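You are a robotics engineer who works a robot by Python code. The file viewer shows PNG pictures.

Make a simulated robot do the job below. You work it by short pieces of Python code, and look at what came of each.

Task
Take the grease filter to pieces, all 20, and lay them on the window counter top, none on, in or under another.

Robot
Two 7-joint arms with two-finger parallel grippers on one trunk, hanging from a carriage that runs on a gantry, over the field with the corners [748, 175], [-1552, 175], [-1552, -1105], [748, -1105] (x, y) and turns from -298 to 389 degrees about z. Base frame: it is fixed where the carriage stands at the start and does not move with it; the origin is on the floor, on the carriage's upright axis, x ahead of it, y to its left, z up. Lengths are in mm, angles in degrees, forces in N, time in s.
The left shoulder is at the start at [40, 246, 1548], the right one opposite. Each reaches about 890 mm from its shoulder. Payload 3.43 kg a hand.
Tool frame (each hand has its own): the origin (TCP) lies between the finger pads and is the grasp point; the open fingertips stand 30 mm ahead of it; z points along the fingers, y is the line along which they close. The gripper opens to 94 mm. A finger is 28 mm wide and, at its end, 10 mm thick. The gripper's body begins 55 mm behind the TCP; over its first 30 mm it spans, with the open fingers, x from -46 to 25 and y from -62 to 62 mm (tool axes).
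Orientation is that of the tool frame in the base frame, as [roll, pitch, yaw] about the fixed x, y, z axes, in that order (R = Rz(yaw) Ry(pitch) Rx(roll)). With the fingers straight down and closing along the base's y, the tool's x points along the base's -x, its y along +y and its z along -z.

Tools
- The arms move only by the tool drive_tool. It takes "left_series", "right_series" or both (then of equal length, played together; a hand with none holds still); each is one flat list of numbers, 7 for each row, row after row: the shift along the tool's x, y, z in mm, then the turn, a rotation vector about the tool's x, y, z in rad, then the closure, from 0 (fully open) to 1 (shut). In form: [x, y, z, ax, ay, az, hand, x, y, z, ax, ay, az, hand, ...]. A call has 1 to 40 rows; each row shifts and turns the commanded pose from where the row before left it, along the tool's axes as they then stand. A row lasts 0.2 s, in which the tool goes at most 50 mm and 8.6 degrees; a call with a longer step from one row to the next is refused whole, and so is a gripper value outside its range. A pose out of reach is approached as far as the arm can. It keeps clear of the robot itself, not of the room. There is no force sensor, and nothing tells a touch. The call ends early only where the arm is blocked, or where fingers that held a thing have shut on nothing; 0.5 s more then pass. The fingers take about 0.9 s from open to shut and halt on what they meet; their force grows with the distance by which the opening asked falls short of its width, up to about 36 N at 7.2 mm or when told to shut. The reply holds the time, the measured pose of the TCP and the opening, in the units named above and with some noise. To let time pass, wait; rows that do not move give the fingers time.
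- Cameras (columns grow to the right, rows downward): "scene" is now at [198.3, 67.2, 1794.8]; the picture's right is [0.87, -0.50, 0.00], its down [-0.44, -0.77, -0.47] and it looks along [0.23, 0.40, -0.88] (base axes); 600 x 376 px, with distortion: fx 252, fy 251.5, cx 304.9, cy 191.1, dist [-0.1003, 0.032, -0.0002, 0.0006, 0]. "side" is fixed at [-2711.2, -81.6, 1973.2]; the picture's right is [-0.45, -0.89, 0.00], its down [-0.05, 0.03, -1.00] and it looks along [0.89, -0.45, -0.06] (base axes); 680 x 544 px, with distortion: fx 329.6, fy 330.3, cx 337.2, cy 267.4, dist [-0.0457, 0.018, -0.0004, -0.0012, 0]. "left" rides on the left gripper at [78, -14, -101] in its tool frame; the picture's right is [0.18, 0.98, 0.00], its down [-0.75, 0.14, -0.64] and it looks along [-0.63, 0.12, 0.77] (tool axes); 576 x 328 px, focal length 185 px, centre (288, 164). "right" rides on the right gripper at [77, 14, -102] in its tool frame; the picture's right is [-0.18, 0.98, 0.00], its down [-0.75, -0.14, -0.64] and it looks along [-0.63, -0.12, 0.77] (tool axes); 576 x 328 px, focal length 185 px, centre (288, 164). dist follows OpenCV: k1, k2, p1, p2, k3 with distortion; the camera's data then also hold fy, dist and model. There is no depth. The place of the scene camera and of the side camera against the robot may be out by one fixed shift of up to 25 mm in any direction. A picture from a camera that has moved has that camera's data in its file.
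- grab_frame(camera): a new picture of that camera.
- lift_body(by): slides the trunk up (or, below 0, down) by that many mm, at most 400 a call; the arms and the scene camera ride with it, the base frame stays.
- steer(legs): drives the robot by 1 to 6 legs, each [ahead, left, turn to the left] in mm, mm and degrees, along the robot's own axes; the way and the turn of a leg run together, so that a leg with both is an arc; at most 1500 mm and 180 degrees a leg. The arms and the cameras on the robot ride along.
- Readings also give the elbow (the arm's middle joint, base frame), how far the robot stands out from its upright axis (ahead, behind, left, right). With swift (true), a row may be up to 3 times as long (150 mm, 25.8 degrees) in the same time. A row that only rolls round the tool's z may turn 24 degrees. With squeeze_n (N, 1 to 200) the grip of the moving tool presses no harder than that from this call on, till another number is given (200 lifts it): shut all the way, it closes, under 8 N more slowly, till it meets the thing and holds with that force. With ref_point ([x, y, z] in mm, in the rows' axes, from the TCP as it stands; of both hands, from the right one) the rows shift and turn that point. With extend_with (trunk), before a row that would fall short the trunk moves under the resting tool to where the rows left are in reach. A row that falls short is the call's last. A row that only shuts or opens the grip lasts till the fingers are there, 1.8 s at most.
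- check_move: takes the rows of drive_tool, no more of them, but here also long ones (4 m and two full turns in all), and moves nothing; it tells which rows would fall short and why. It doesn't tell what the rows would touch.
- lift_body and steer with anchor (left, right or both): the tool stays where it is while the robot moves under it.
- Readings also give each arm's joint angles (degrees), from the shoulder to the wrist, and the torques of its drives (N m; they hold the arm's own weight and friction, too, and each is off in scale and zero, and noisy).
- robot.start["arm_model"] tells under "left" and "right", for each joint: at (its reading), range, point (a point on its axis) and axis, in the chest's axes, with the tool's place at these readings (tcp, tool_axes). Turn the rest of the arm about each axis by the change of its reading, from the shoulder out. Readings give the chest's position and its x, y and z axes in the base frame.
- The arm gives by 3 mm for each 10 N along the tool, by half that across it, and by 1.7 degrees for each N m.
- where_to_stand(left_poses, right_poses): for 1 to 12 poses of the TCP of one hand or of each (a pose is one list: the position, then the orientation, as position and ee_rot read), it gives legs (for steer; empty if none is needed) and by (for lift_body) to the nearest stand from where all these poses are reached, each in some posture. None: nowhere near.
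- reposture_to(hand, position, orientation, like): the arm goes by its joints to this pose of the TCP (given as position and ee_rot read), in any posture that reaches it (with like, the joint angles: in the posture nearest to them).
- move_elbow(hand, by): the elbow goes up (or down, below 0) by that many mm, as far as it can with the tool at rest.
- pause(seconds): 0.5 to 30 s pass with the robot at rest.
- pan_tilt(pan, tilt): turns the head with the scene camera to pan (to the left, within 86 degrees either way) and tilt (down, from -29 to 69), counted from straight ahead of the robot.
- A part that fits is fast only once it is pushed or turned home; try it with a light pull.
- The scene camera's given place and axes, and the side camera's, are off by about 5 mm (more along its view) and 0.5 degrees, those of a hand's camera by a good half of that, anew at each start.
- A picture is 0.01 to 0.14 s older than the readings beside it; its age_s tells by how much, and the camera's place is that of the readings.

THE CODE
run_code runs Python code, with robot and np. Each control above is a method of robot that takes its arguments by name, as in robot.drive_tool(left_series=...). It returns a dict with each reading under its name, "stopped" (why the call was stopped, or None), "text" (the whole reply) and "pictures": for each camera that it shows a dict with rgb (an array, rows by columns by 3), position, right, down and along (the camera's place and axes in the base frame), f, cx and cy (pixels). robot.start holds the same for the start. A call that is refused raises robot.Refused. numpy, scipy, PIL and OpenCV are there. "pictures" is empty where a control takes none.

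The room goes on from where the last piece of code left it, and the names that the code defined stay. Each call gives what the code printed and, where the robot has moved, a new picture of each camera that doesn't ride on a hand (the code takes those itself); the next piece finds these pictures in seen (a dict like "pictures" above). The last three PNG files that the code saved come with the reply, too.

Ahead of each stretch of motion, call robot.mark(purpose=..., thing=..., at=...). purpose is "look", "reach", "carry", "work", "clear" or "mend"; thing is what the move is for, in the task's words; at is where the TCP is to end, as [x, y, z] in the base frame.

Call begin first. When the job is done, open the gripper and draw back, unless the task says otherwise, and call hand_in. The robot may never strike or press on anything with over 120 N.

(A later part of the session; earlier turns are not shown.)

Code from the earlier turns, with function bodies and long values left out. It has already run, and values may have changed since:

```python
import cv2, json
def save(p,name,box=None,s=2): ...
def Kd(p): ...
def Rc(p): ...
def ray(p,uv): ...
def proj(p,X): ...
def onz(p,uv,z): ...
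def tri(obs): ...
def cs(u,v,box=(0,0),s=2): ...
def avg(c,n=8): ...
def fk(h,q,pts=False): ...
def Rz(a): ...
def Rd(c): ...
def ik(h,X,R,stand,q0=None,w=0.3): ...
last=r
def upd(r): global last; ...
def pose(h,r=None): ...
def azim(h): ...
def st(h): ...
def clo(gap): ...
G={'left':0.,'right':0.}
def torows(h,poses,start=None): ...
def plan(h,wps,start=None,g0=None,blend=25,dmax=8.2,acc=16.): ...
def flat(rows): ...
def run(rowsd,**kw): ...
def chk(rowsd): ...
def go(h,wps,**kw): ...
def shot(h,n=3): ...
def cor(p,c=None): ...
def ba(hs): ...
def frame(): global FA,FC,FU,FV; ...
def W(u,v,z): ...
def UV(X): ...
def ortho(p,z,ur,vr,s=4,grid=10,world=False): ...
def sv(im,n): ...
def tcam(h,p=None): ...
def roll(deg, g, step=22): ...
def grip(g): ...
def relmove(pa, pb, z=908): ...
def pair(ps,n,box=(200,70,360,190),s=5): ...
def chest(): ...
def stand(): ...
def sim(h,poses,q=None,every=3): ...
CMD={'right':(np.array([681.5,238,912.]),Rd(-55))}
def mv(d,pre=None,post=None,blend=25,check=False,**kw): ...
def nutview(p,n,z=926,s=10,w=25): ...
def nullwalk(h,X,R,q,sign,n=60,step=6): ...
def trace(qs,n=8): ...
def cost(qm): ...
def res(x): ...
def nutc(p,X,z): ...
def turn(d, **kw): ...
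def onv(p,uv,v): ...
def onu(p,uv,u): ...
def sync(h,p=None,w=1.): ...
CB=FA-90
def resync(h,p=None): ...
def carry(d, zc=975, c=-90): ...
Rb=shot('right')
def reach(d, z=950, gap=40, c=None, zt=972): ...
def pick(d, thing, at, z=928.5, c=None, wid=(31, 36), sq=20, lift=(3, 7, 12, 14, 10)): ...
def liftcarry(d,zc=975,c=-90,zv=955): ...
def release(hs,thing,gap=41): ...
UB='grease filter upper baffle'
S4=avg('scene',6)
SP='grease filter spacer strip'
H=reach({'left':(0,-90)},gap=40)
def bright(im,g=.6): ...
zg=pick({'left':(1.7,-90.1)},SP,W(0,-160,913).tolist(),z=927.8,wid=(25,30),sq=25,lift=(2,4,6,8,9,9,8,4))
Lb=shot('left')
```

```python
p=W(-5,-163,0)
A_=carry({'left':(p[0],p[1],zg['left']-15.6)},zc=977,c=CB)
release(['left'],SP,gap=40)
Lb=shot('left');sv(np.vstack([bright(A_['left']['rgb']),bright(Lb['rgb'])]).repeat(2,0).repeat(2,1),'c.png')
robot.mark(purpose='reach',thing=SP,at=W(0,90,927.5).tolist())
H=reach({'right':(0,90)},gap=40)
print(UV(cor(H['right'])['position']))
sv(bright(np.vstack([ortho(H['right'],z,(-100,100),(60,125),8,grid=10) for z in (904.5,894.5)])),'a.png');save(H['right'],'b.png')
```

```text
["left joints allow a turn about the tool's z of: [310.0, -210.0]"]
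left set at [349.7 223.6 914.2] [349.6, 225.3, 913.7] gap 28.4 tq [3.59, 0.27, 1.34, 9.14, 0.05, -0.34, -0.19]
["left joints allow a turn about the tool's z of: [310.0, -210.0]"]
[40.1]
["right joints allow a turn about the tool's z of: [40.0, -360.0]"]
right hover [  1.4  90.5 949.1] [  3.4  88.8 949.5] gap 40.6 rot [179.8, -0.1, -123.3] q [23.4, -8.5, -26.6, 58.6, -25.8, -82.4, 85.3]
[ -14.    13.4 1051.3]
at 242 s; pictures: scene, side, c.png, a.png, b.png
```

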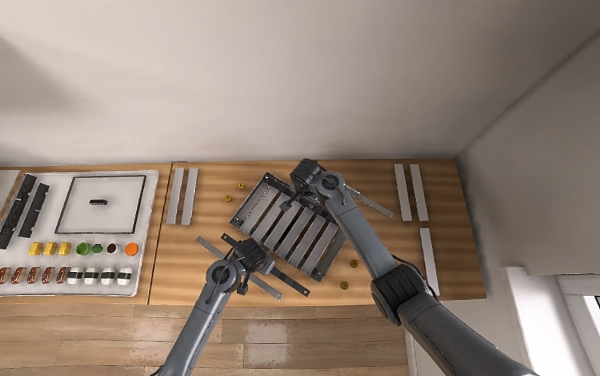

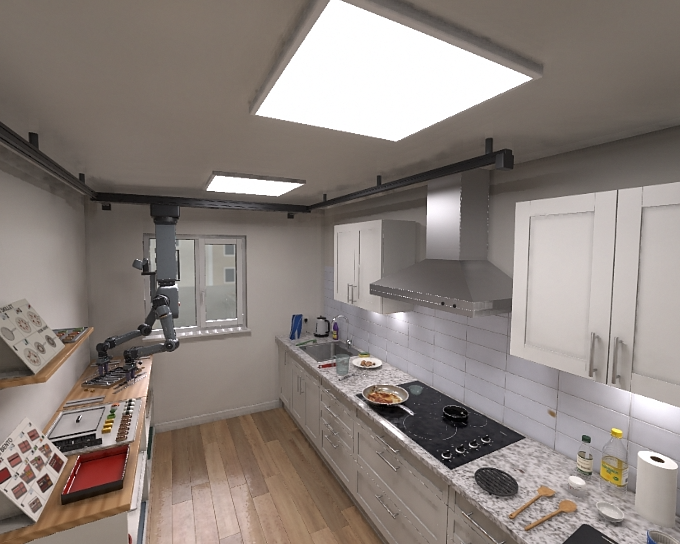

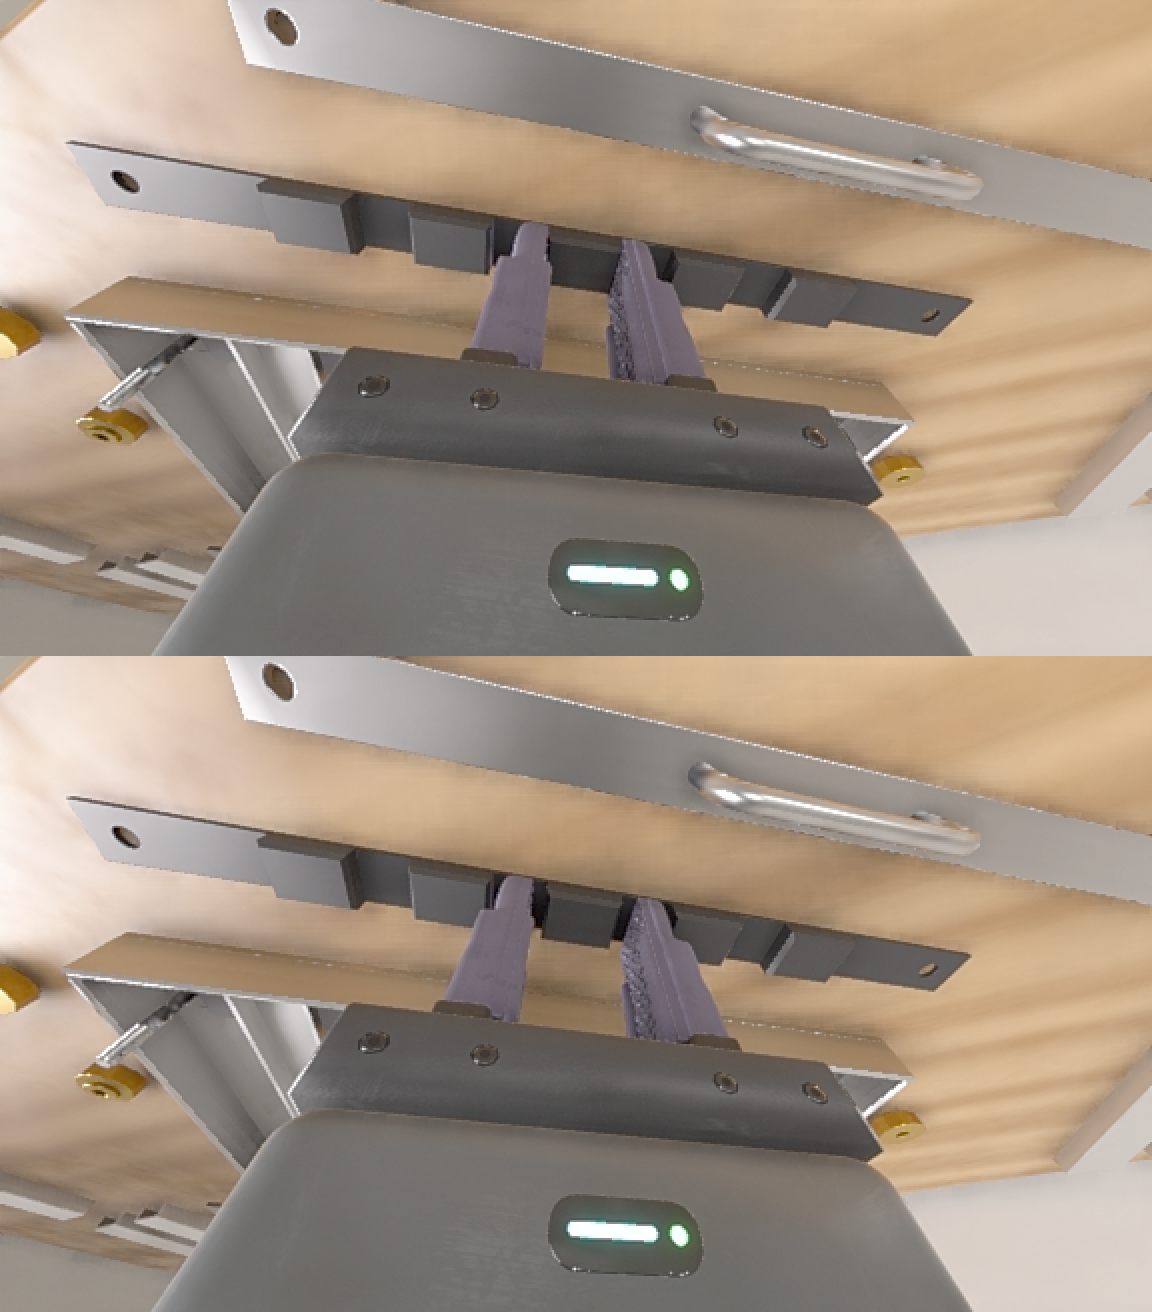

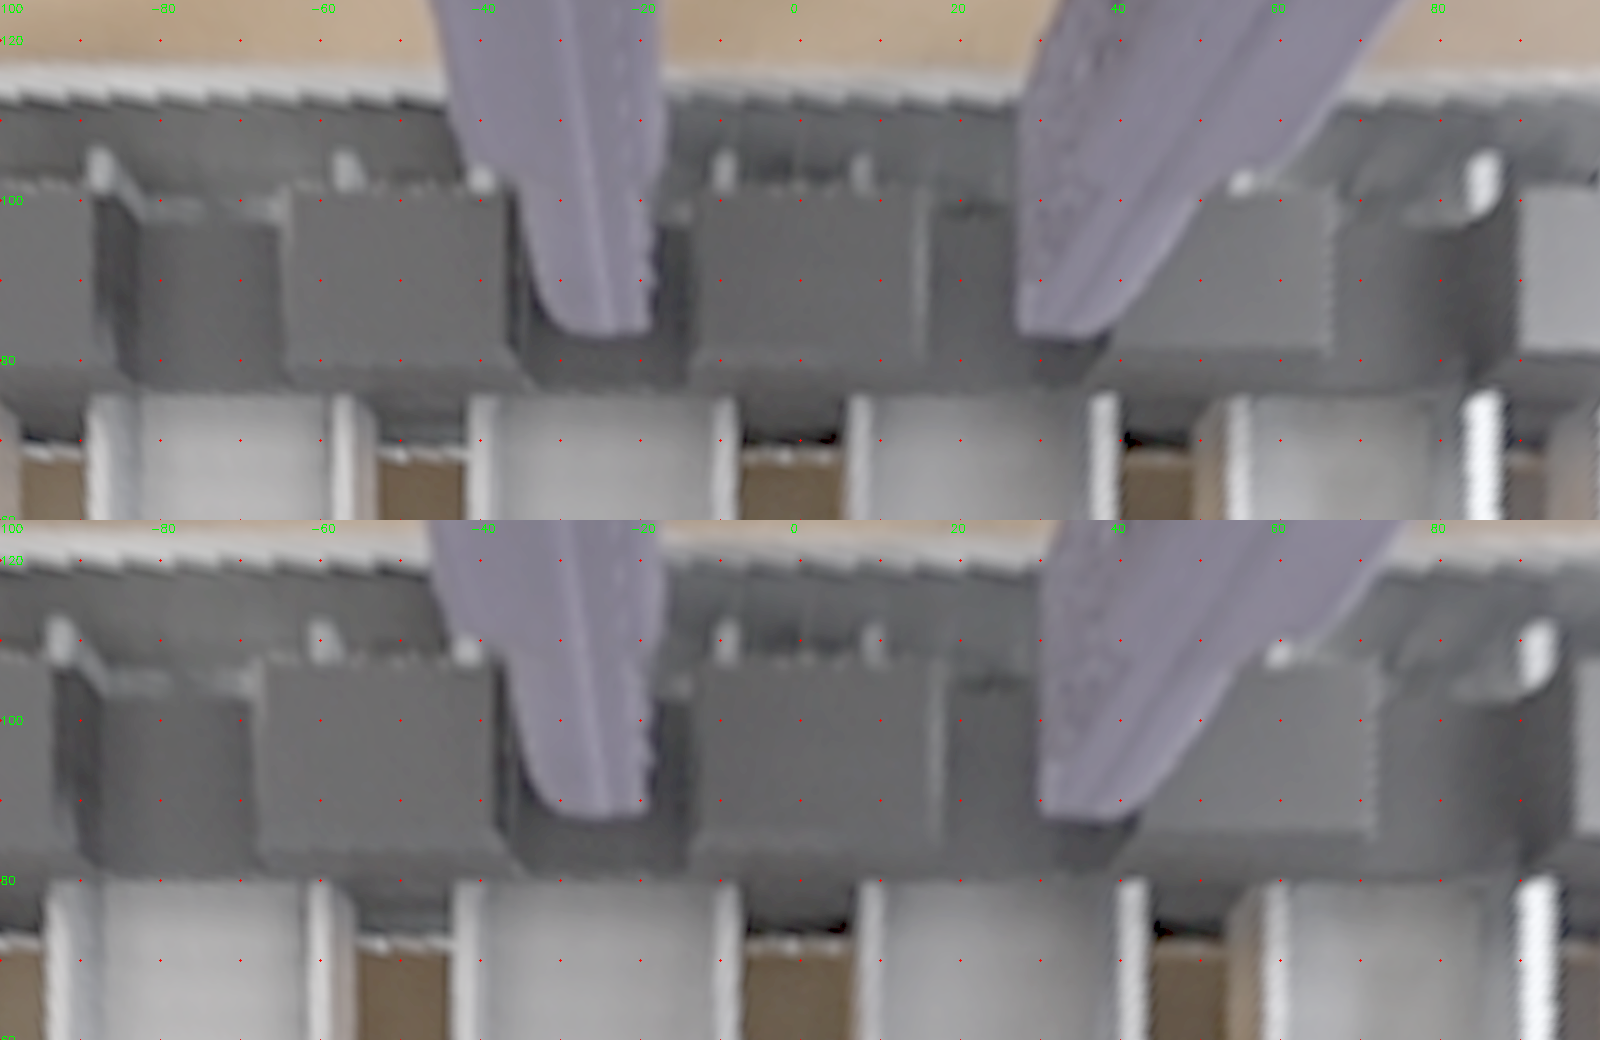

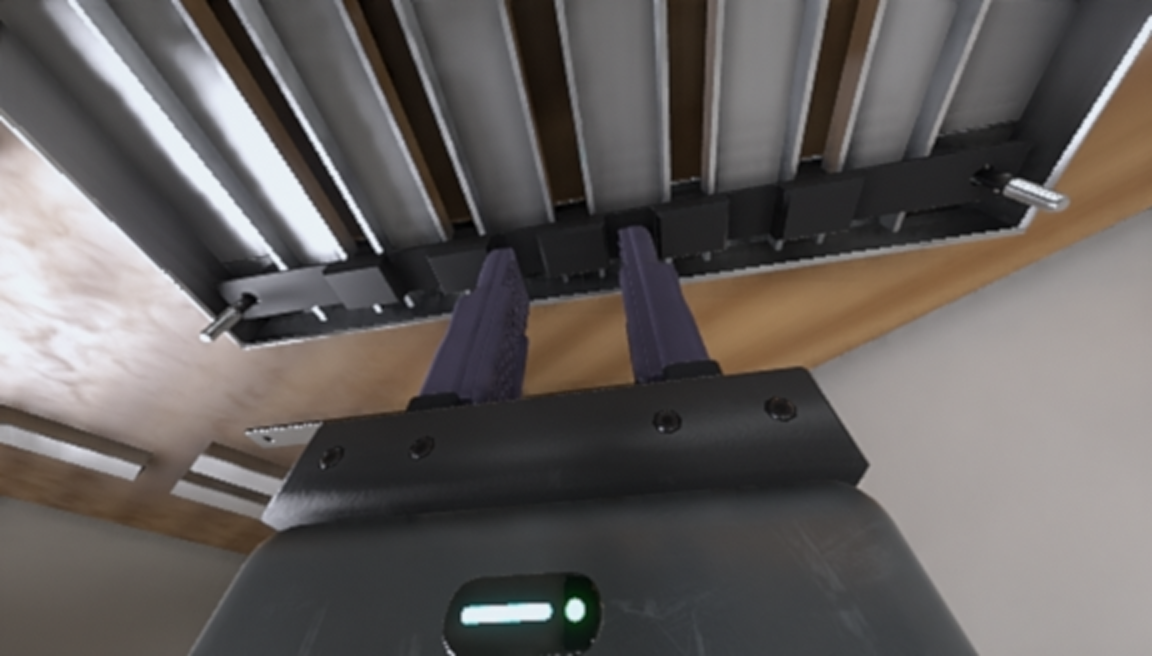

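```python
zg=pick({'right':(.6,91)},SP,W(45,163,913).tolist(),z=927.8,wid=(25,30),sq=25,lift=(2,4,6,8,9,9,8,4))
Rb=shot('right');save(bright(Rb['rgb']),'b.png');print(UV(tcam('right',Rb)))
```

```text
["right joints allow a turn about the tool's z of: [40.0, -360.0]"]
right down [  0.   91.7 928.7] [  0.6  89.5 929.3] [15.26, -8.22, 0.38, 9.27, -0.23, 0.21, 0.29]
["right joints allow a turn about the tool's z of: [40.0, -360.0]"]
right gap 28.4
STOPPED: stopped in row 8 (right hand): the held thing left the tool; the commanded pose is now the measured one
["right joints allow a turn about the tool's z of: [40.0, -360.0]", 'stopped in row 8 (right hand): the held thing left the tool; the commanded pose is now the measured one']
Traceback (most recent call last):
  File "code58", line 2, in <module>
    zg=pick({'right':(.6,91)},SP,W(45,163,913).tolist(),z=927.8,wid=(25,30),sq=25,lift=(2,4,6,8,9,9,8,4))
  File "code52", line 17, in pick
    turn({h:[[0,0,-s_,0,0,0,1] for s_ in lift] for h in d})
    ~~~~^^^^^^^^^^^^^^^^^^^^^^^^^^^^^^^^^^^^^^^^^^^^^^^^^^^
  File "code37", line 4, in turn
    r=run(d,**kw)
  File "code7", line 56, in run
    if r.get('stopped'): raise RuntimeError(r['stopped'])
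                         ^^^^^^^^^^^^^^^^^^^^^^^^^^^^^^^^
RuntimeError: stopped in row 8 (right hand): the held thing left the tool; the commanded pose is now the measured one
at 246 s; pictures: scene, side, d.png
```

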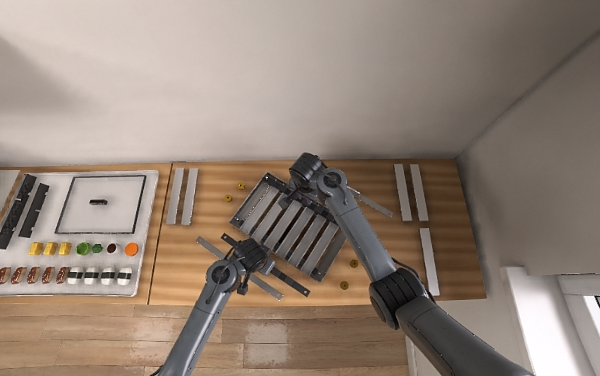

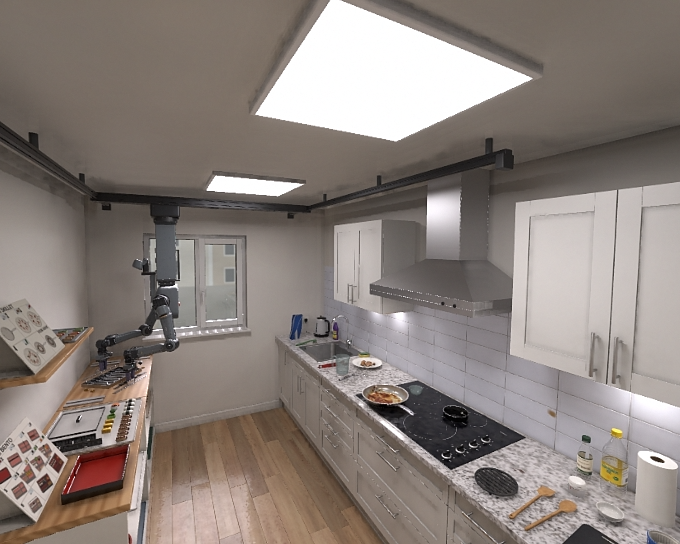

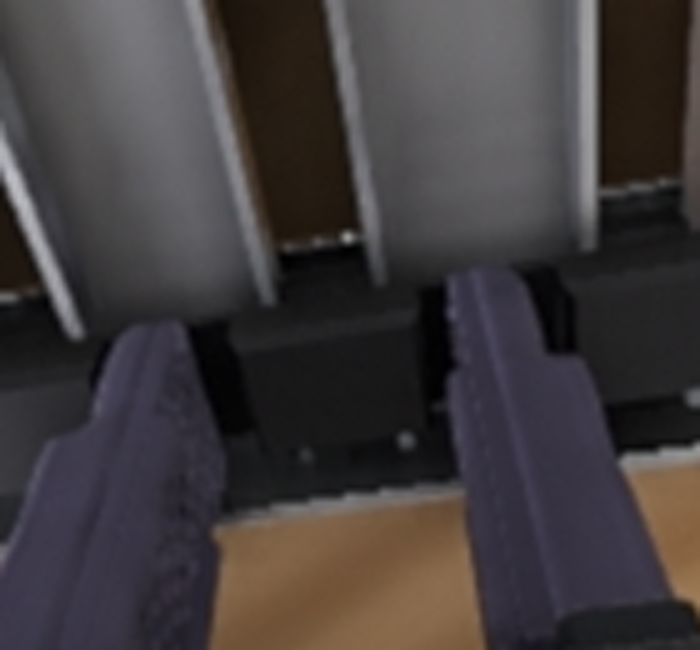

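```python
st('right');CMD['right']=pose('right');G['right']=1.
Rb=shot('right',5);save(bright(Rb['rgb']),'b.png');print(UV(tcam('right',Rb)),UV(pose('right')[0]),UV(cor(Rb)['position']))
sv(bright(np.vstack([ortho(p,896.5,(-195,195),(55,135),4.5,grid=10) for p in (H['right'],Rb)])),'a.png')
S5=avg('scene',6);save(S5,'c.png',(220,150,370,295),8)
```

```text
right t 246.5 pos [494.7, 429.5, 976.8] rot [179.8, -0.1, -123.2] gap 21.1 
   q [22.0, -9.3, -24.3, 64.3, -26.6, -87.7, 84.4] tq [16.1, -8.89, -0.21, 9.27, -0.11, 0.32, 0.2] elb [673.9, 128.1, 1209.3] chest [489.3, -62.8, 1508.6]
[  1.6  90.3 975.6] [  2.8  89.6 976.8] [ -13.6   13.1 1077.8]
at 247 s; pictures: b.png, a.png, c.png
```

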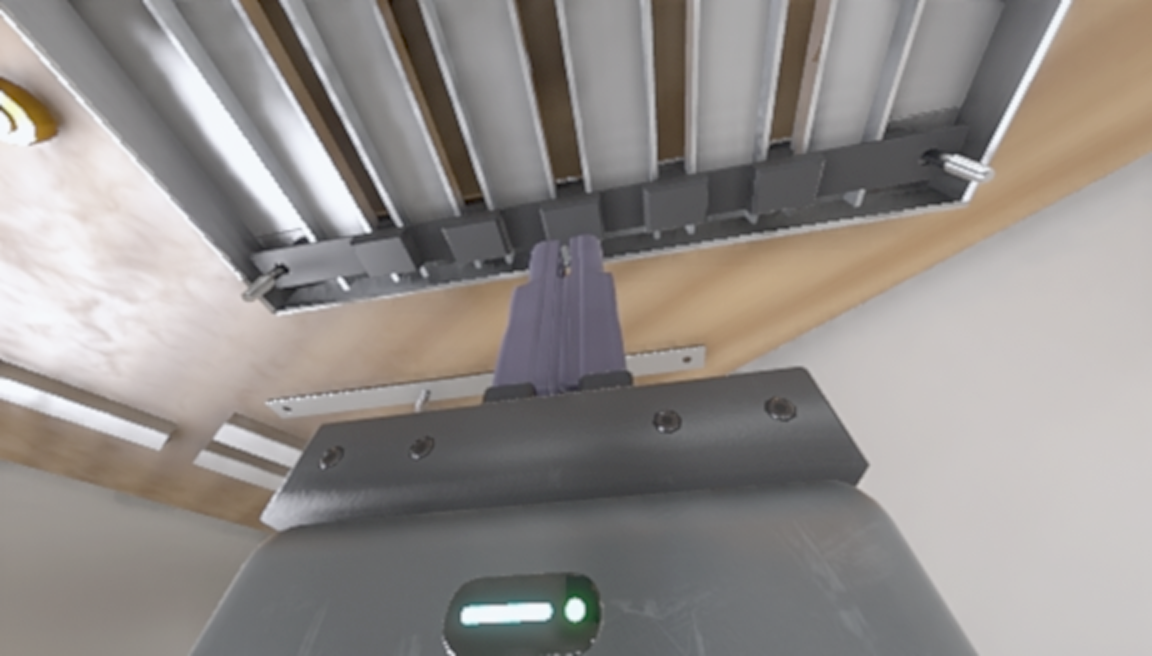

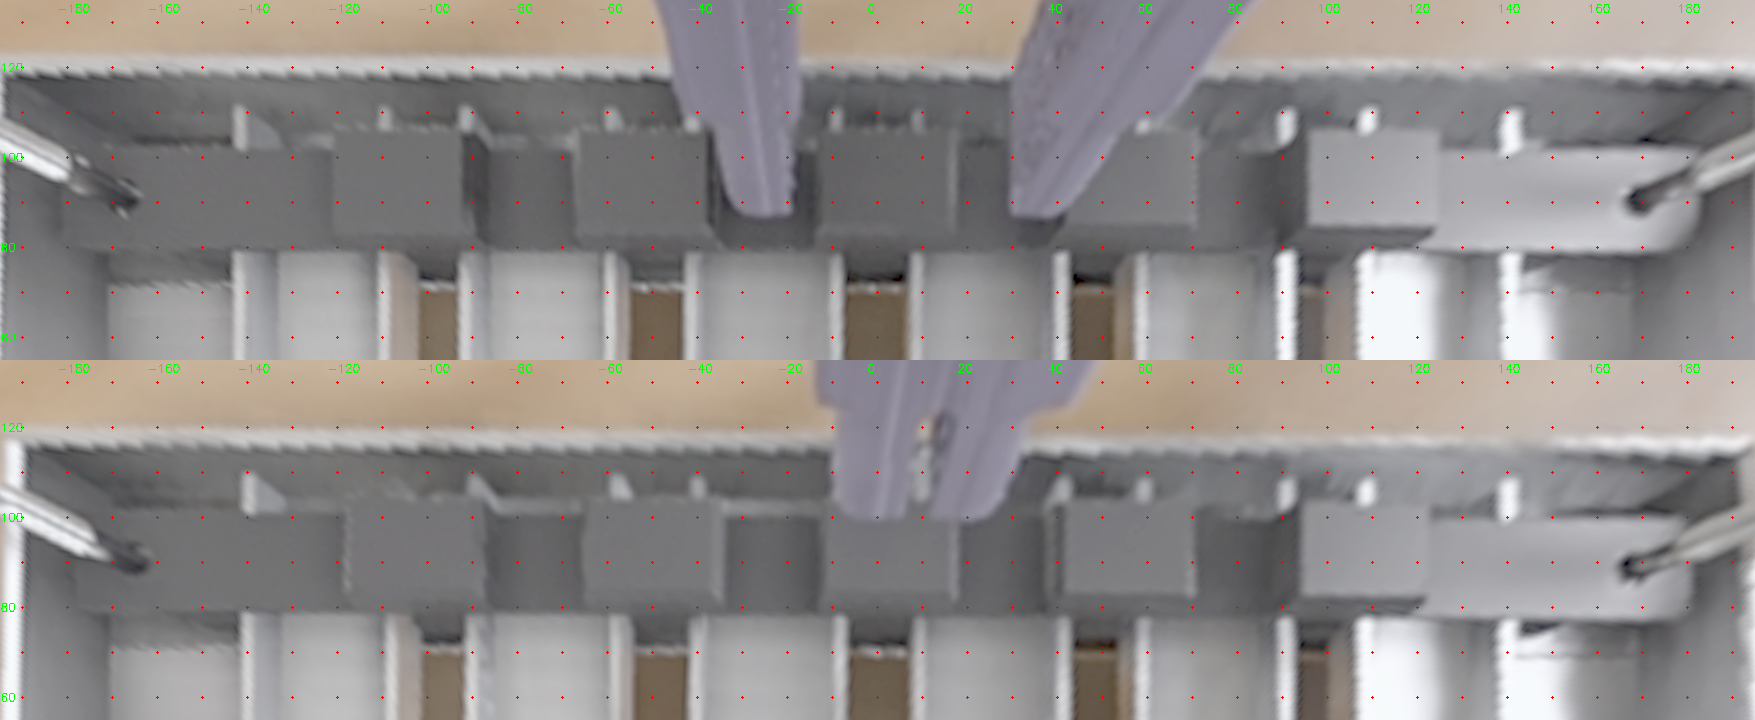

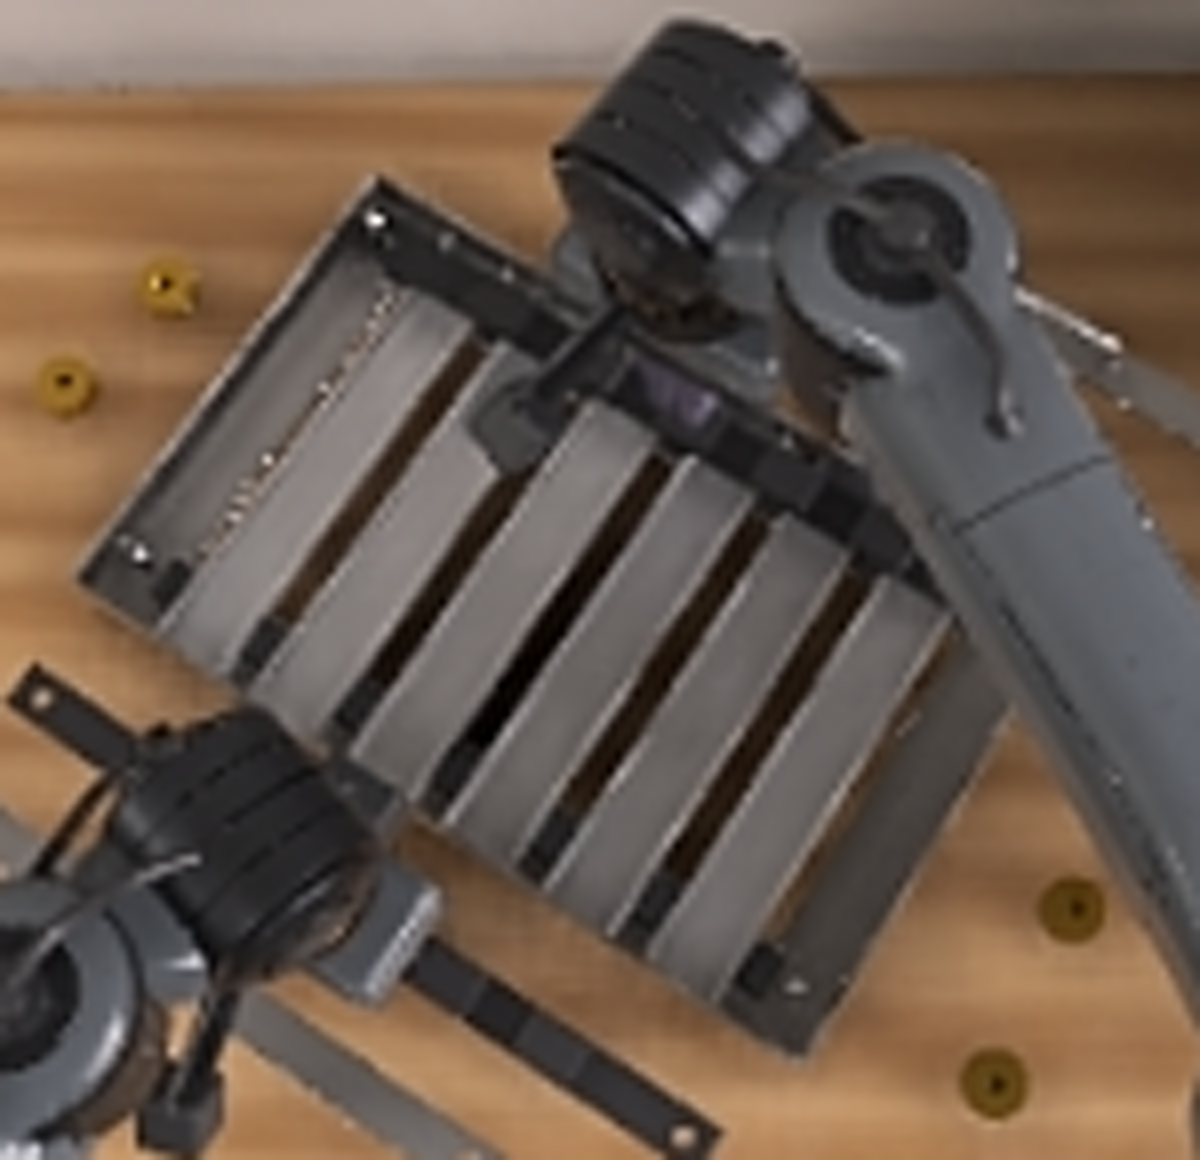

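```python
robot.mark(purpose='mend',thing=SP,at=W(1,90,926.5).tolist())
CMD['right']=((tcam('right',Rb)+np.array([0,0,.6])),pose('right')[1])
g=clo(39)
mv({'right':[(W(1.5,90,950),CB,g,6)]});print(last['right_finger_gap'])
H={'right':shot('right')};print(UV(tcam('right',H['right'])))
sv(bright(ortho(H['right'],904.5,(-60,60),(60,125),12,grid=5)),'a.png')
```

```text
["right joints allow a turn about the tool's z of: [40.0, -360.0]"]
38.6
[  0.8  92.3 950.6]
at 249 s; pictures: scene, side, a.png
```

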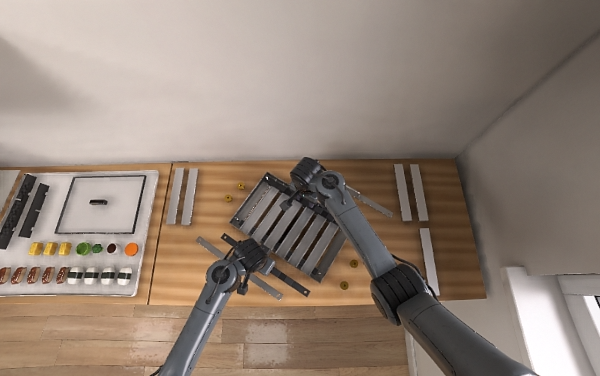

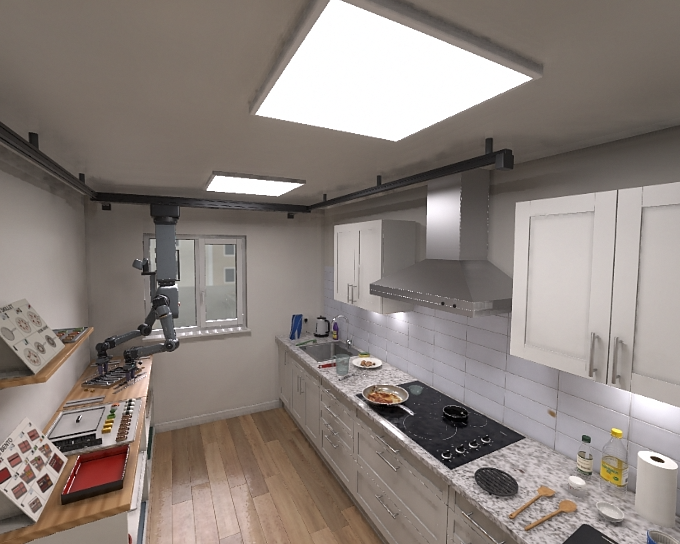

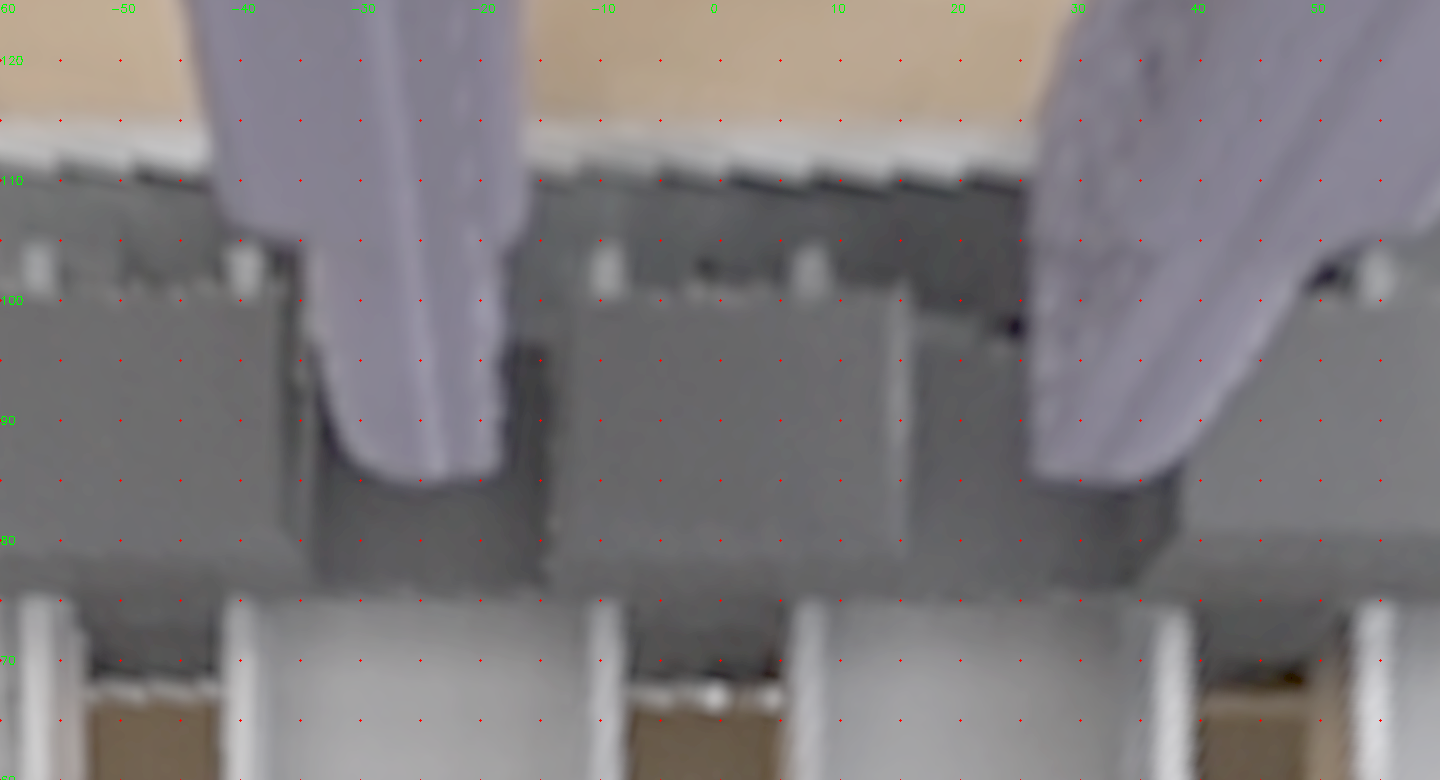

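```python
CMD['right']=(tcam('right',H['right']),CMD['right'][1])
mv({'right':[(W(.3,90.2,926.),CB,g,9)]});st('right');Da=shot('right');print(UV(tcam('right',Da)))
turn({'right':grip(1)},squeeze_n=200);st('right');Db=shot('right');print(UV(tcam('right',Db)))
zg={'right':(tcam('right',Db)[2]+pose('right')[0][2])/2}
turn({'right':[[0,0,-s_,0,0,0,1] for s_ in (2,3,3,3,3)]});st('right');Dc=shot('right');print(UV(tcam('right',Dc)))
sv(bright(np.vstack([cv2.resize(p['rgb'][70:200,60:576],None,fx=3,fy=3,interpolation=cv2.INTER_CUBIC) for p in (Da,Db,Dc)])),'a.png')
```

```text
["right joints allow a turn about the tool's z of: [40.0, -360.0]"]
right t 249.5 pos [493.2, 428.0, 928.7] rot [-179.9, 0.0, -123.2] gap 38.5 
   q [24.6, -8.7, -28.4, 53.7, -22.6, -78.5, 83.5] tq [14.41, -8.24, 0.93, 7.79, 0.03, 0.99, 0.21] elb [675.7, 137.3, 1216.2] chest [489.5, -62.9, 1508.9]
[  0.7  88.5 929.1]
["right joints allow a turn about the tool's z of: [40.0, -360.0]"]
right t 250.2 pos [492.2, 430.6, 928.7] rot [180.0, 0.0, -123.2] gap 28.0 
   q [24.7, -8.8, -28.4, 53.5, -22.6, -78.4, 83.5] tq [14.0, -7.4, 0.55, 6.59, -0.02, 0.61, 0.23] elb [671.2, 134.5, 1217.9] chest [489.3, -62.7, 1508.6]
[ -1.3  89.7 929.3]
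["right joints allow a turn about the tool's z of: [40.0, -360.0]"]
right t 251.5 pos [492.4, 429.3, 940.6] rot [180.0, 0.0, -123.2] gap 27.9 
   q [23.5, -8.7, -27.5, 57.0, -23.4, -81.0, 83.6] tq [15.44, -7.93, 0.74, 9.08, -0.16, 0.06, 0.22] elb [673.8, 132.8, 1214.9] chest [489.2, -62.8, 1508.6]
[  0.7  88.3 940.2]
at 252 s; pictures: scene, side, a.png
```

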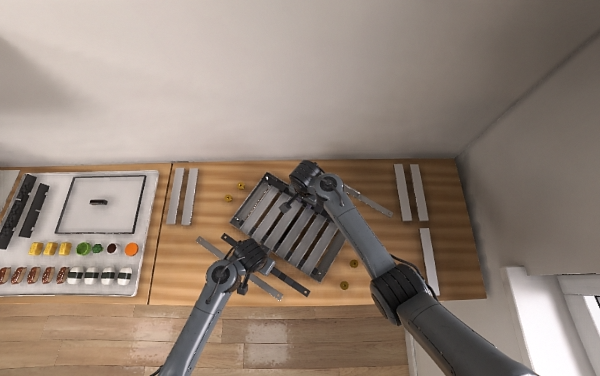

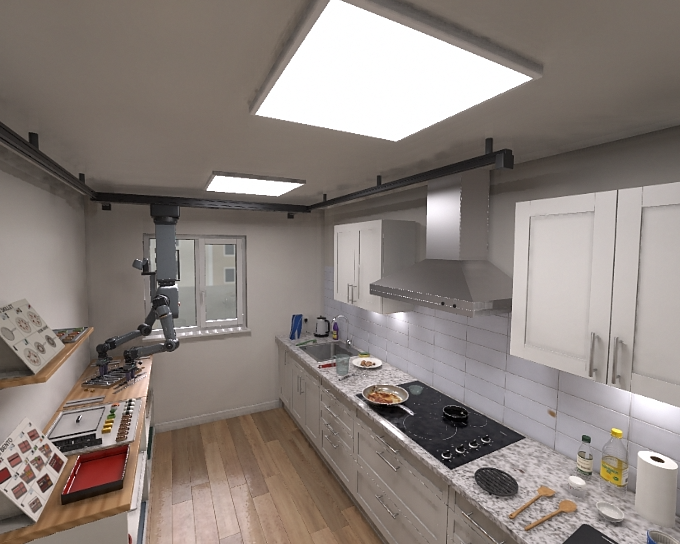

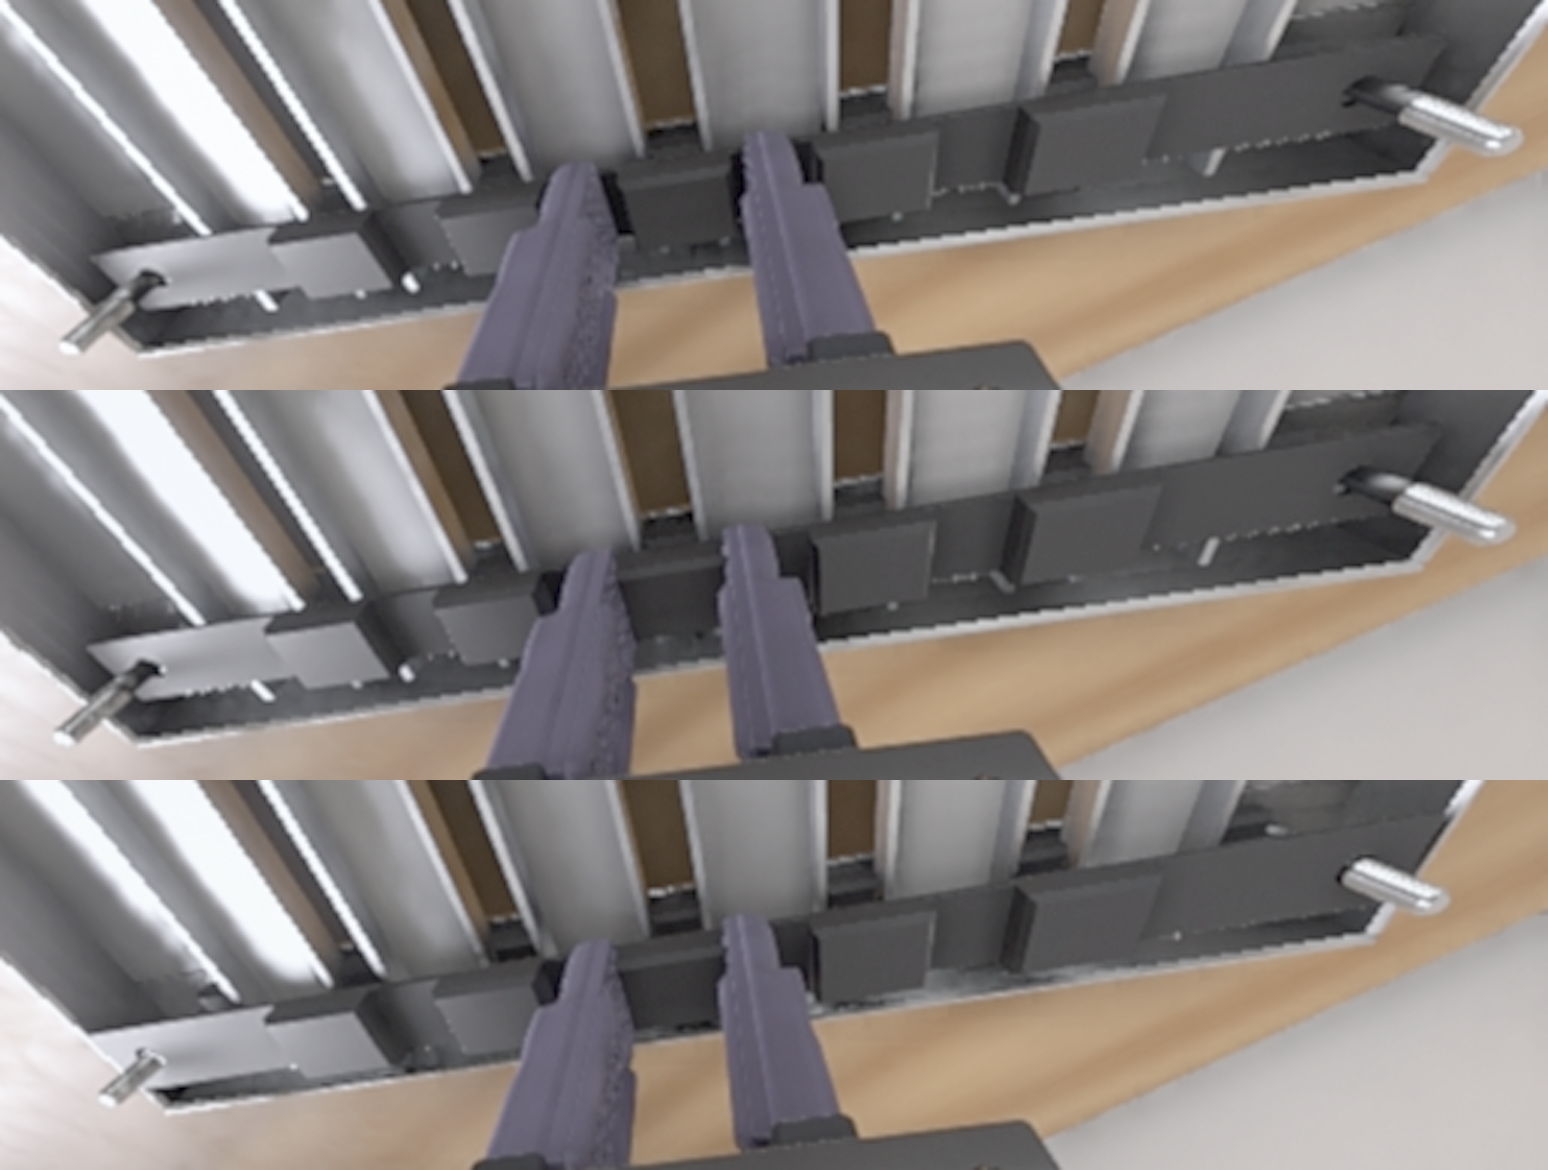

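```python
turn({'right':[[0,0,-s_,0,0,0,1] for s_ in (2,3,3,3,3,3,3,3,4,5,5)]});st('right');Dd=shot('right');print(UV(tcam('right',Dd)))
sv(bright(np.vstack([cv2.resize(p['rgb'][70:200,60:576],None,fx=3,fy=3,interpolation=cv2.INTER_CUBIC) for p in (Dc,Dd)])),'a.png')
```

```text
["right joints allow a turn about the tool's z of: [40.0, -360.0]"]
right t 254.0 pos [492.2, 428.0, 976.6] rot [180.0, 0.0, -123.2] gap 27.9 
   q [21.6, -9.5, -24.7, 64.7, -25.0, -88.0, 83.2] tq [16.39, -9.82, 0.22, 9.76, -0.14, 0.13, 0.22] elb [671.8, 122.6, 1210.9] chest [489.3, -62.8, 1508.6]
[  0.8  86.7 977.3]
at 254 s; pictures: scene, side, a.png
```

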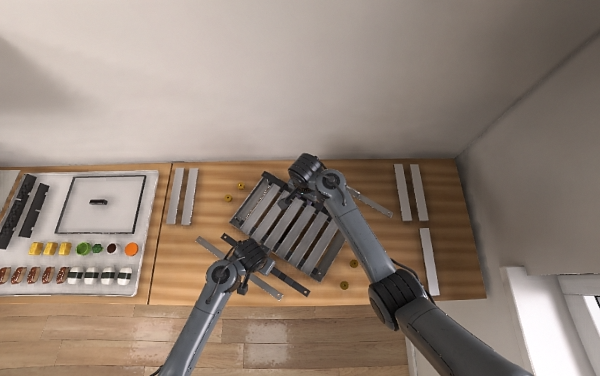

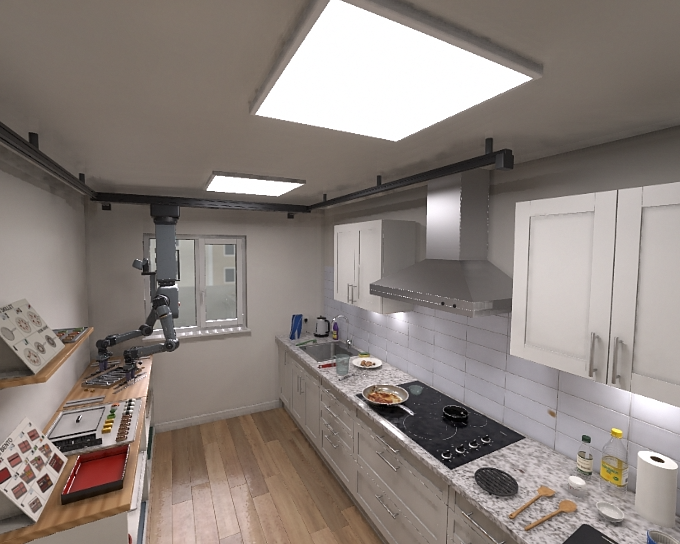

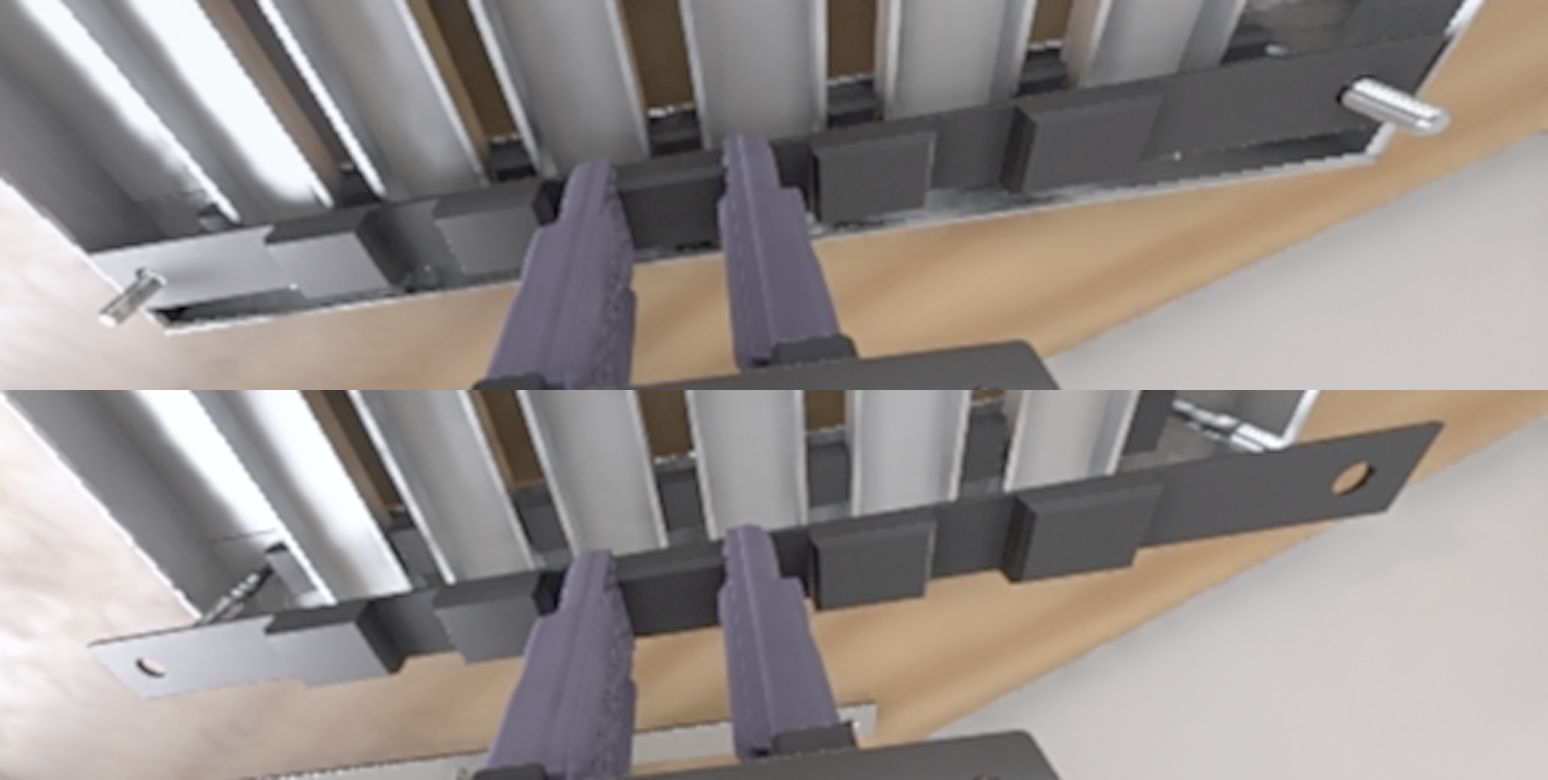

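```python
p=W(45,163,913.5);robot.mark(purpose='carry',thing=SP,at=p.tolist())
sync('right')
mv({'right':[([p[0],p[1],975],CB,1,22),([p[0],p[1],926],CB,1,18),([p[0],p[1],912.8],CB,1,7)]},blend=15);st('right');print(UV(tcam('right')))
Da=shot('right',2);release(['right'],SP,gap=39);Db=shot('right',2)
sv(bright(np.vstack([cv2.resize(p['rgb'][70:200,60:576],None,fx=3,fy=3,interpolation=cv2.INTER_CUBIC) for p in (Da,Db)])),'c.png')
LB='grease filter lower baffles'
robot.mark(purpose='reach',thing=LB,at=W(125,0,916).tolist())
H=reach({'left':(-125,0),'right':(125,0)},z=940,gap=40)
def hview(d,z=895.5): sv(np.hstack([ortho(H[h],z,(u-45,u+45),(-50,30),9,grid=5) for h,u in d.items()]),'a.png')
hview({'left':-125,'right':125});pair([H['left'],H['right']],'b.png',(100,0,480,220),2)
```

```text
["right joints allow a turn about the tool's z of: [90.0, -360.0]"]
right t 256.3 pos [571.1, 466.8, 913.0] rot [-179.9, -0.1, -123.2] gap 27.9 
   q [28.4, -4.3, -21.8, 47.5, -25.2, -74.2, 77.5] tq [18.69, -6.08, 0.81, 9.53, -0.15, 0.34, 0.21] elb [701.4, 159.3, 1224.9] chest [489.3, -62.8, 1508.3]
[ 45.7 164.4 913. ]
["right joints allow a turn about the tool's z of: [90.0, -360.0]"]
[39.0]
["left joints allow a turn about the tool's z of: [300.0, -170.0]", "right joints allow a turn about the tool's z of: [180.0, -360.0]"]
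left hover [-124.3    0.5  941.9] [-126.5    1.9  940.2] gap 40.1 rot [179.9, -0.1, -123.2] q [12.4, 0.0, -8.1, 74.4, -26.0, -86.3, 1.9]
right hover [125.7   0.3 940.4] [125.2  -1.2 941. ] gap 39.0 rot [-179.9, 0.0, -123.2] q [-2.4, 1.8, -26.9, 91.9, -28.3, -89.0, 87.2]
at 259 s; pictures: scene, side, c.png, a.png, b.png
```

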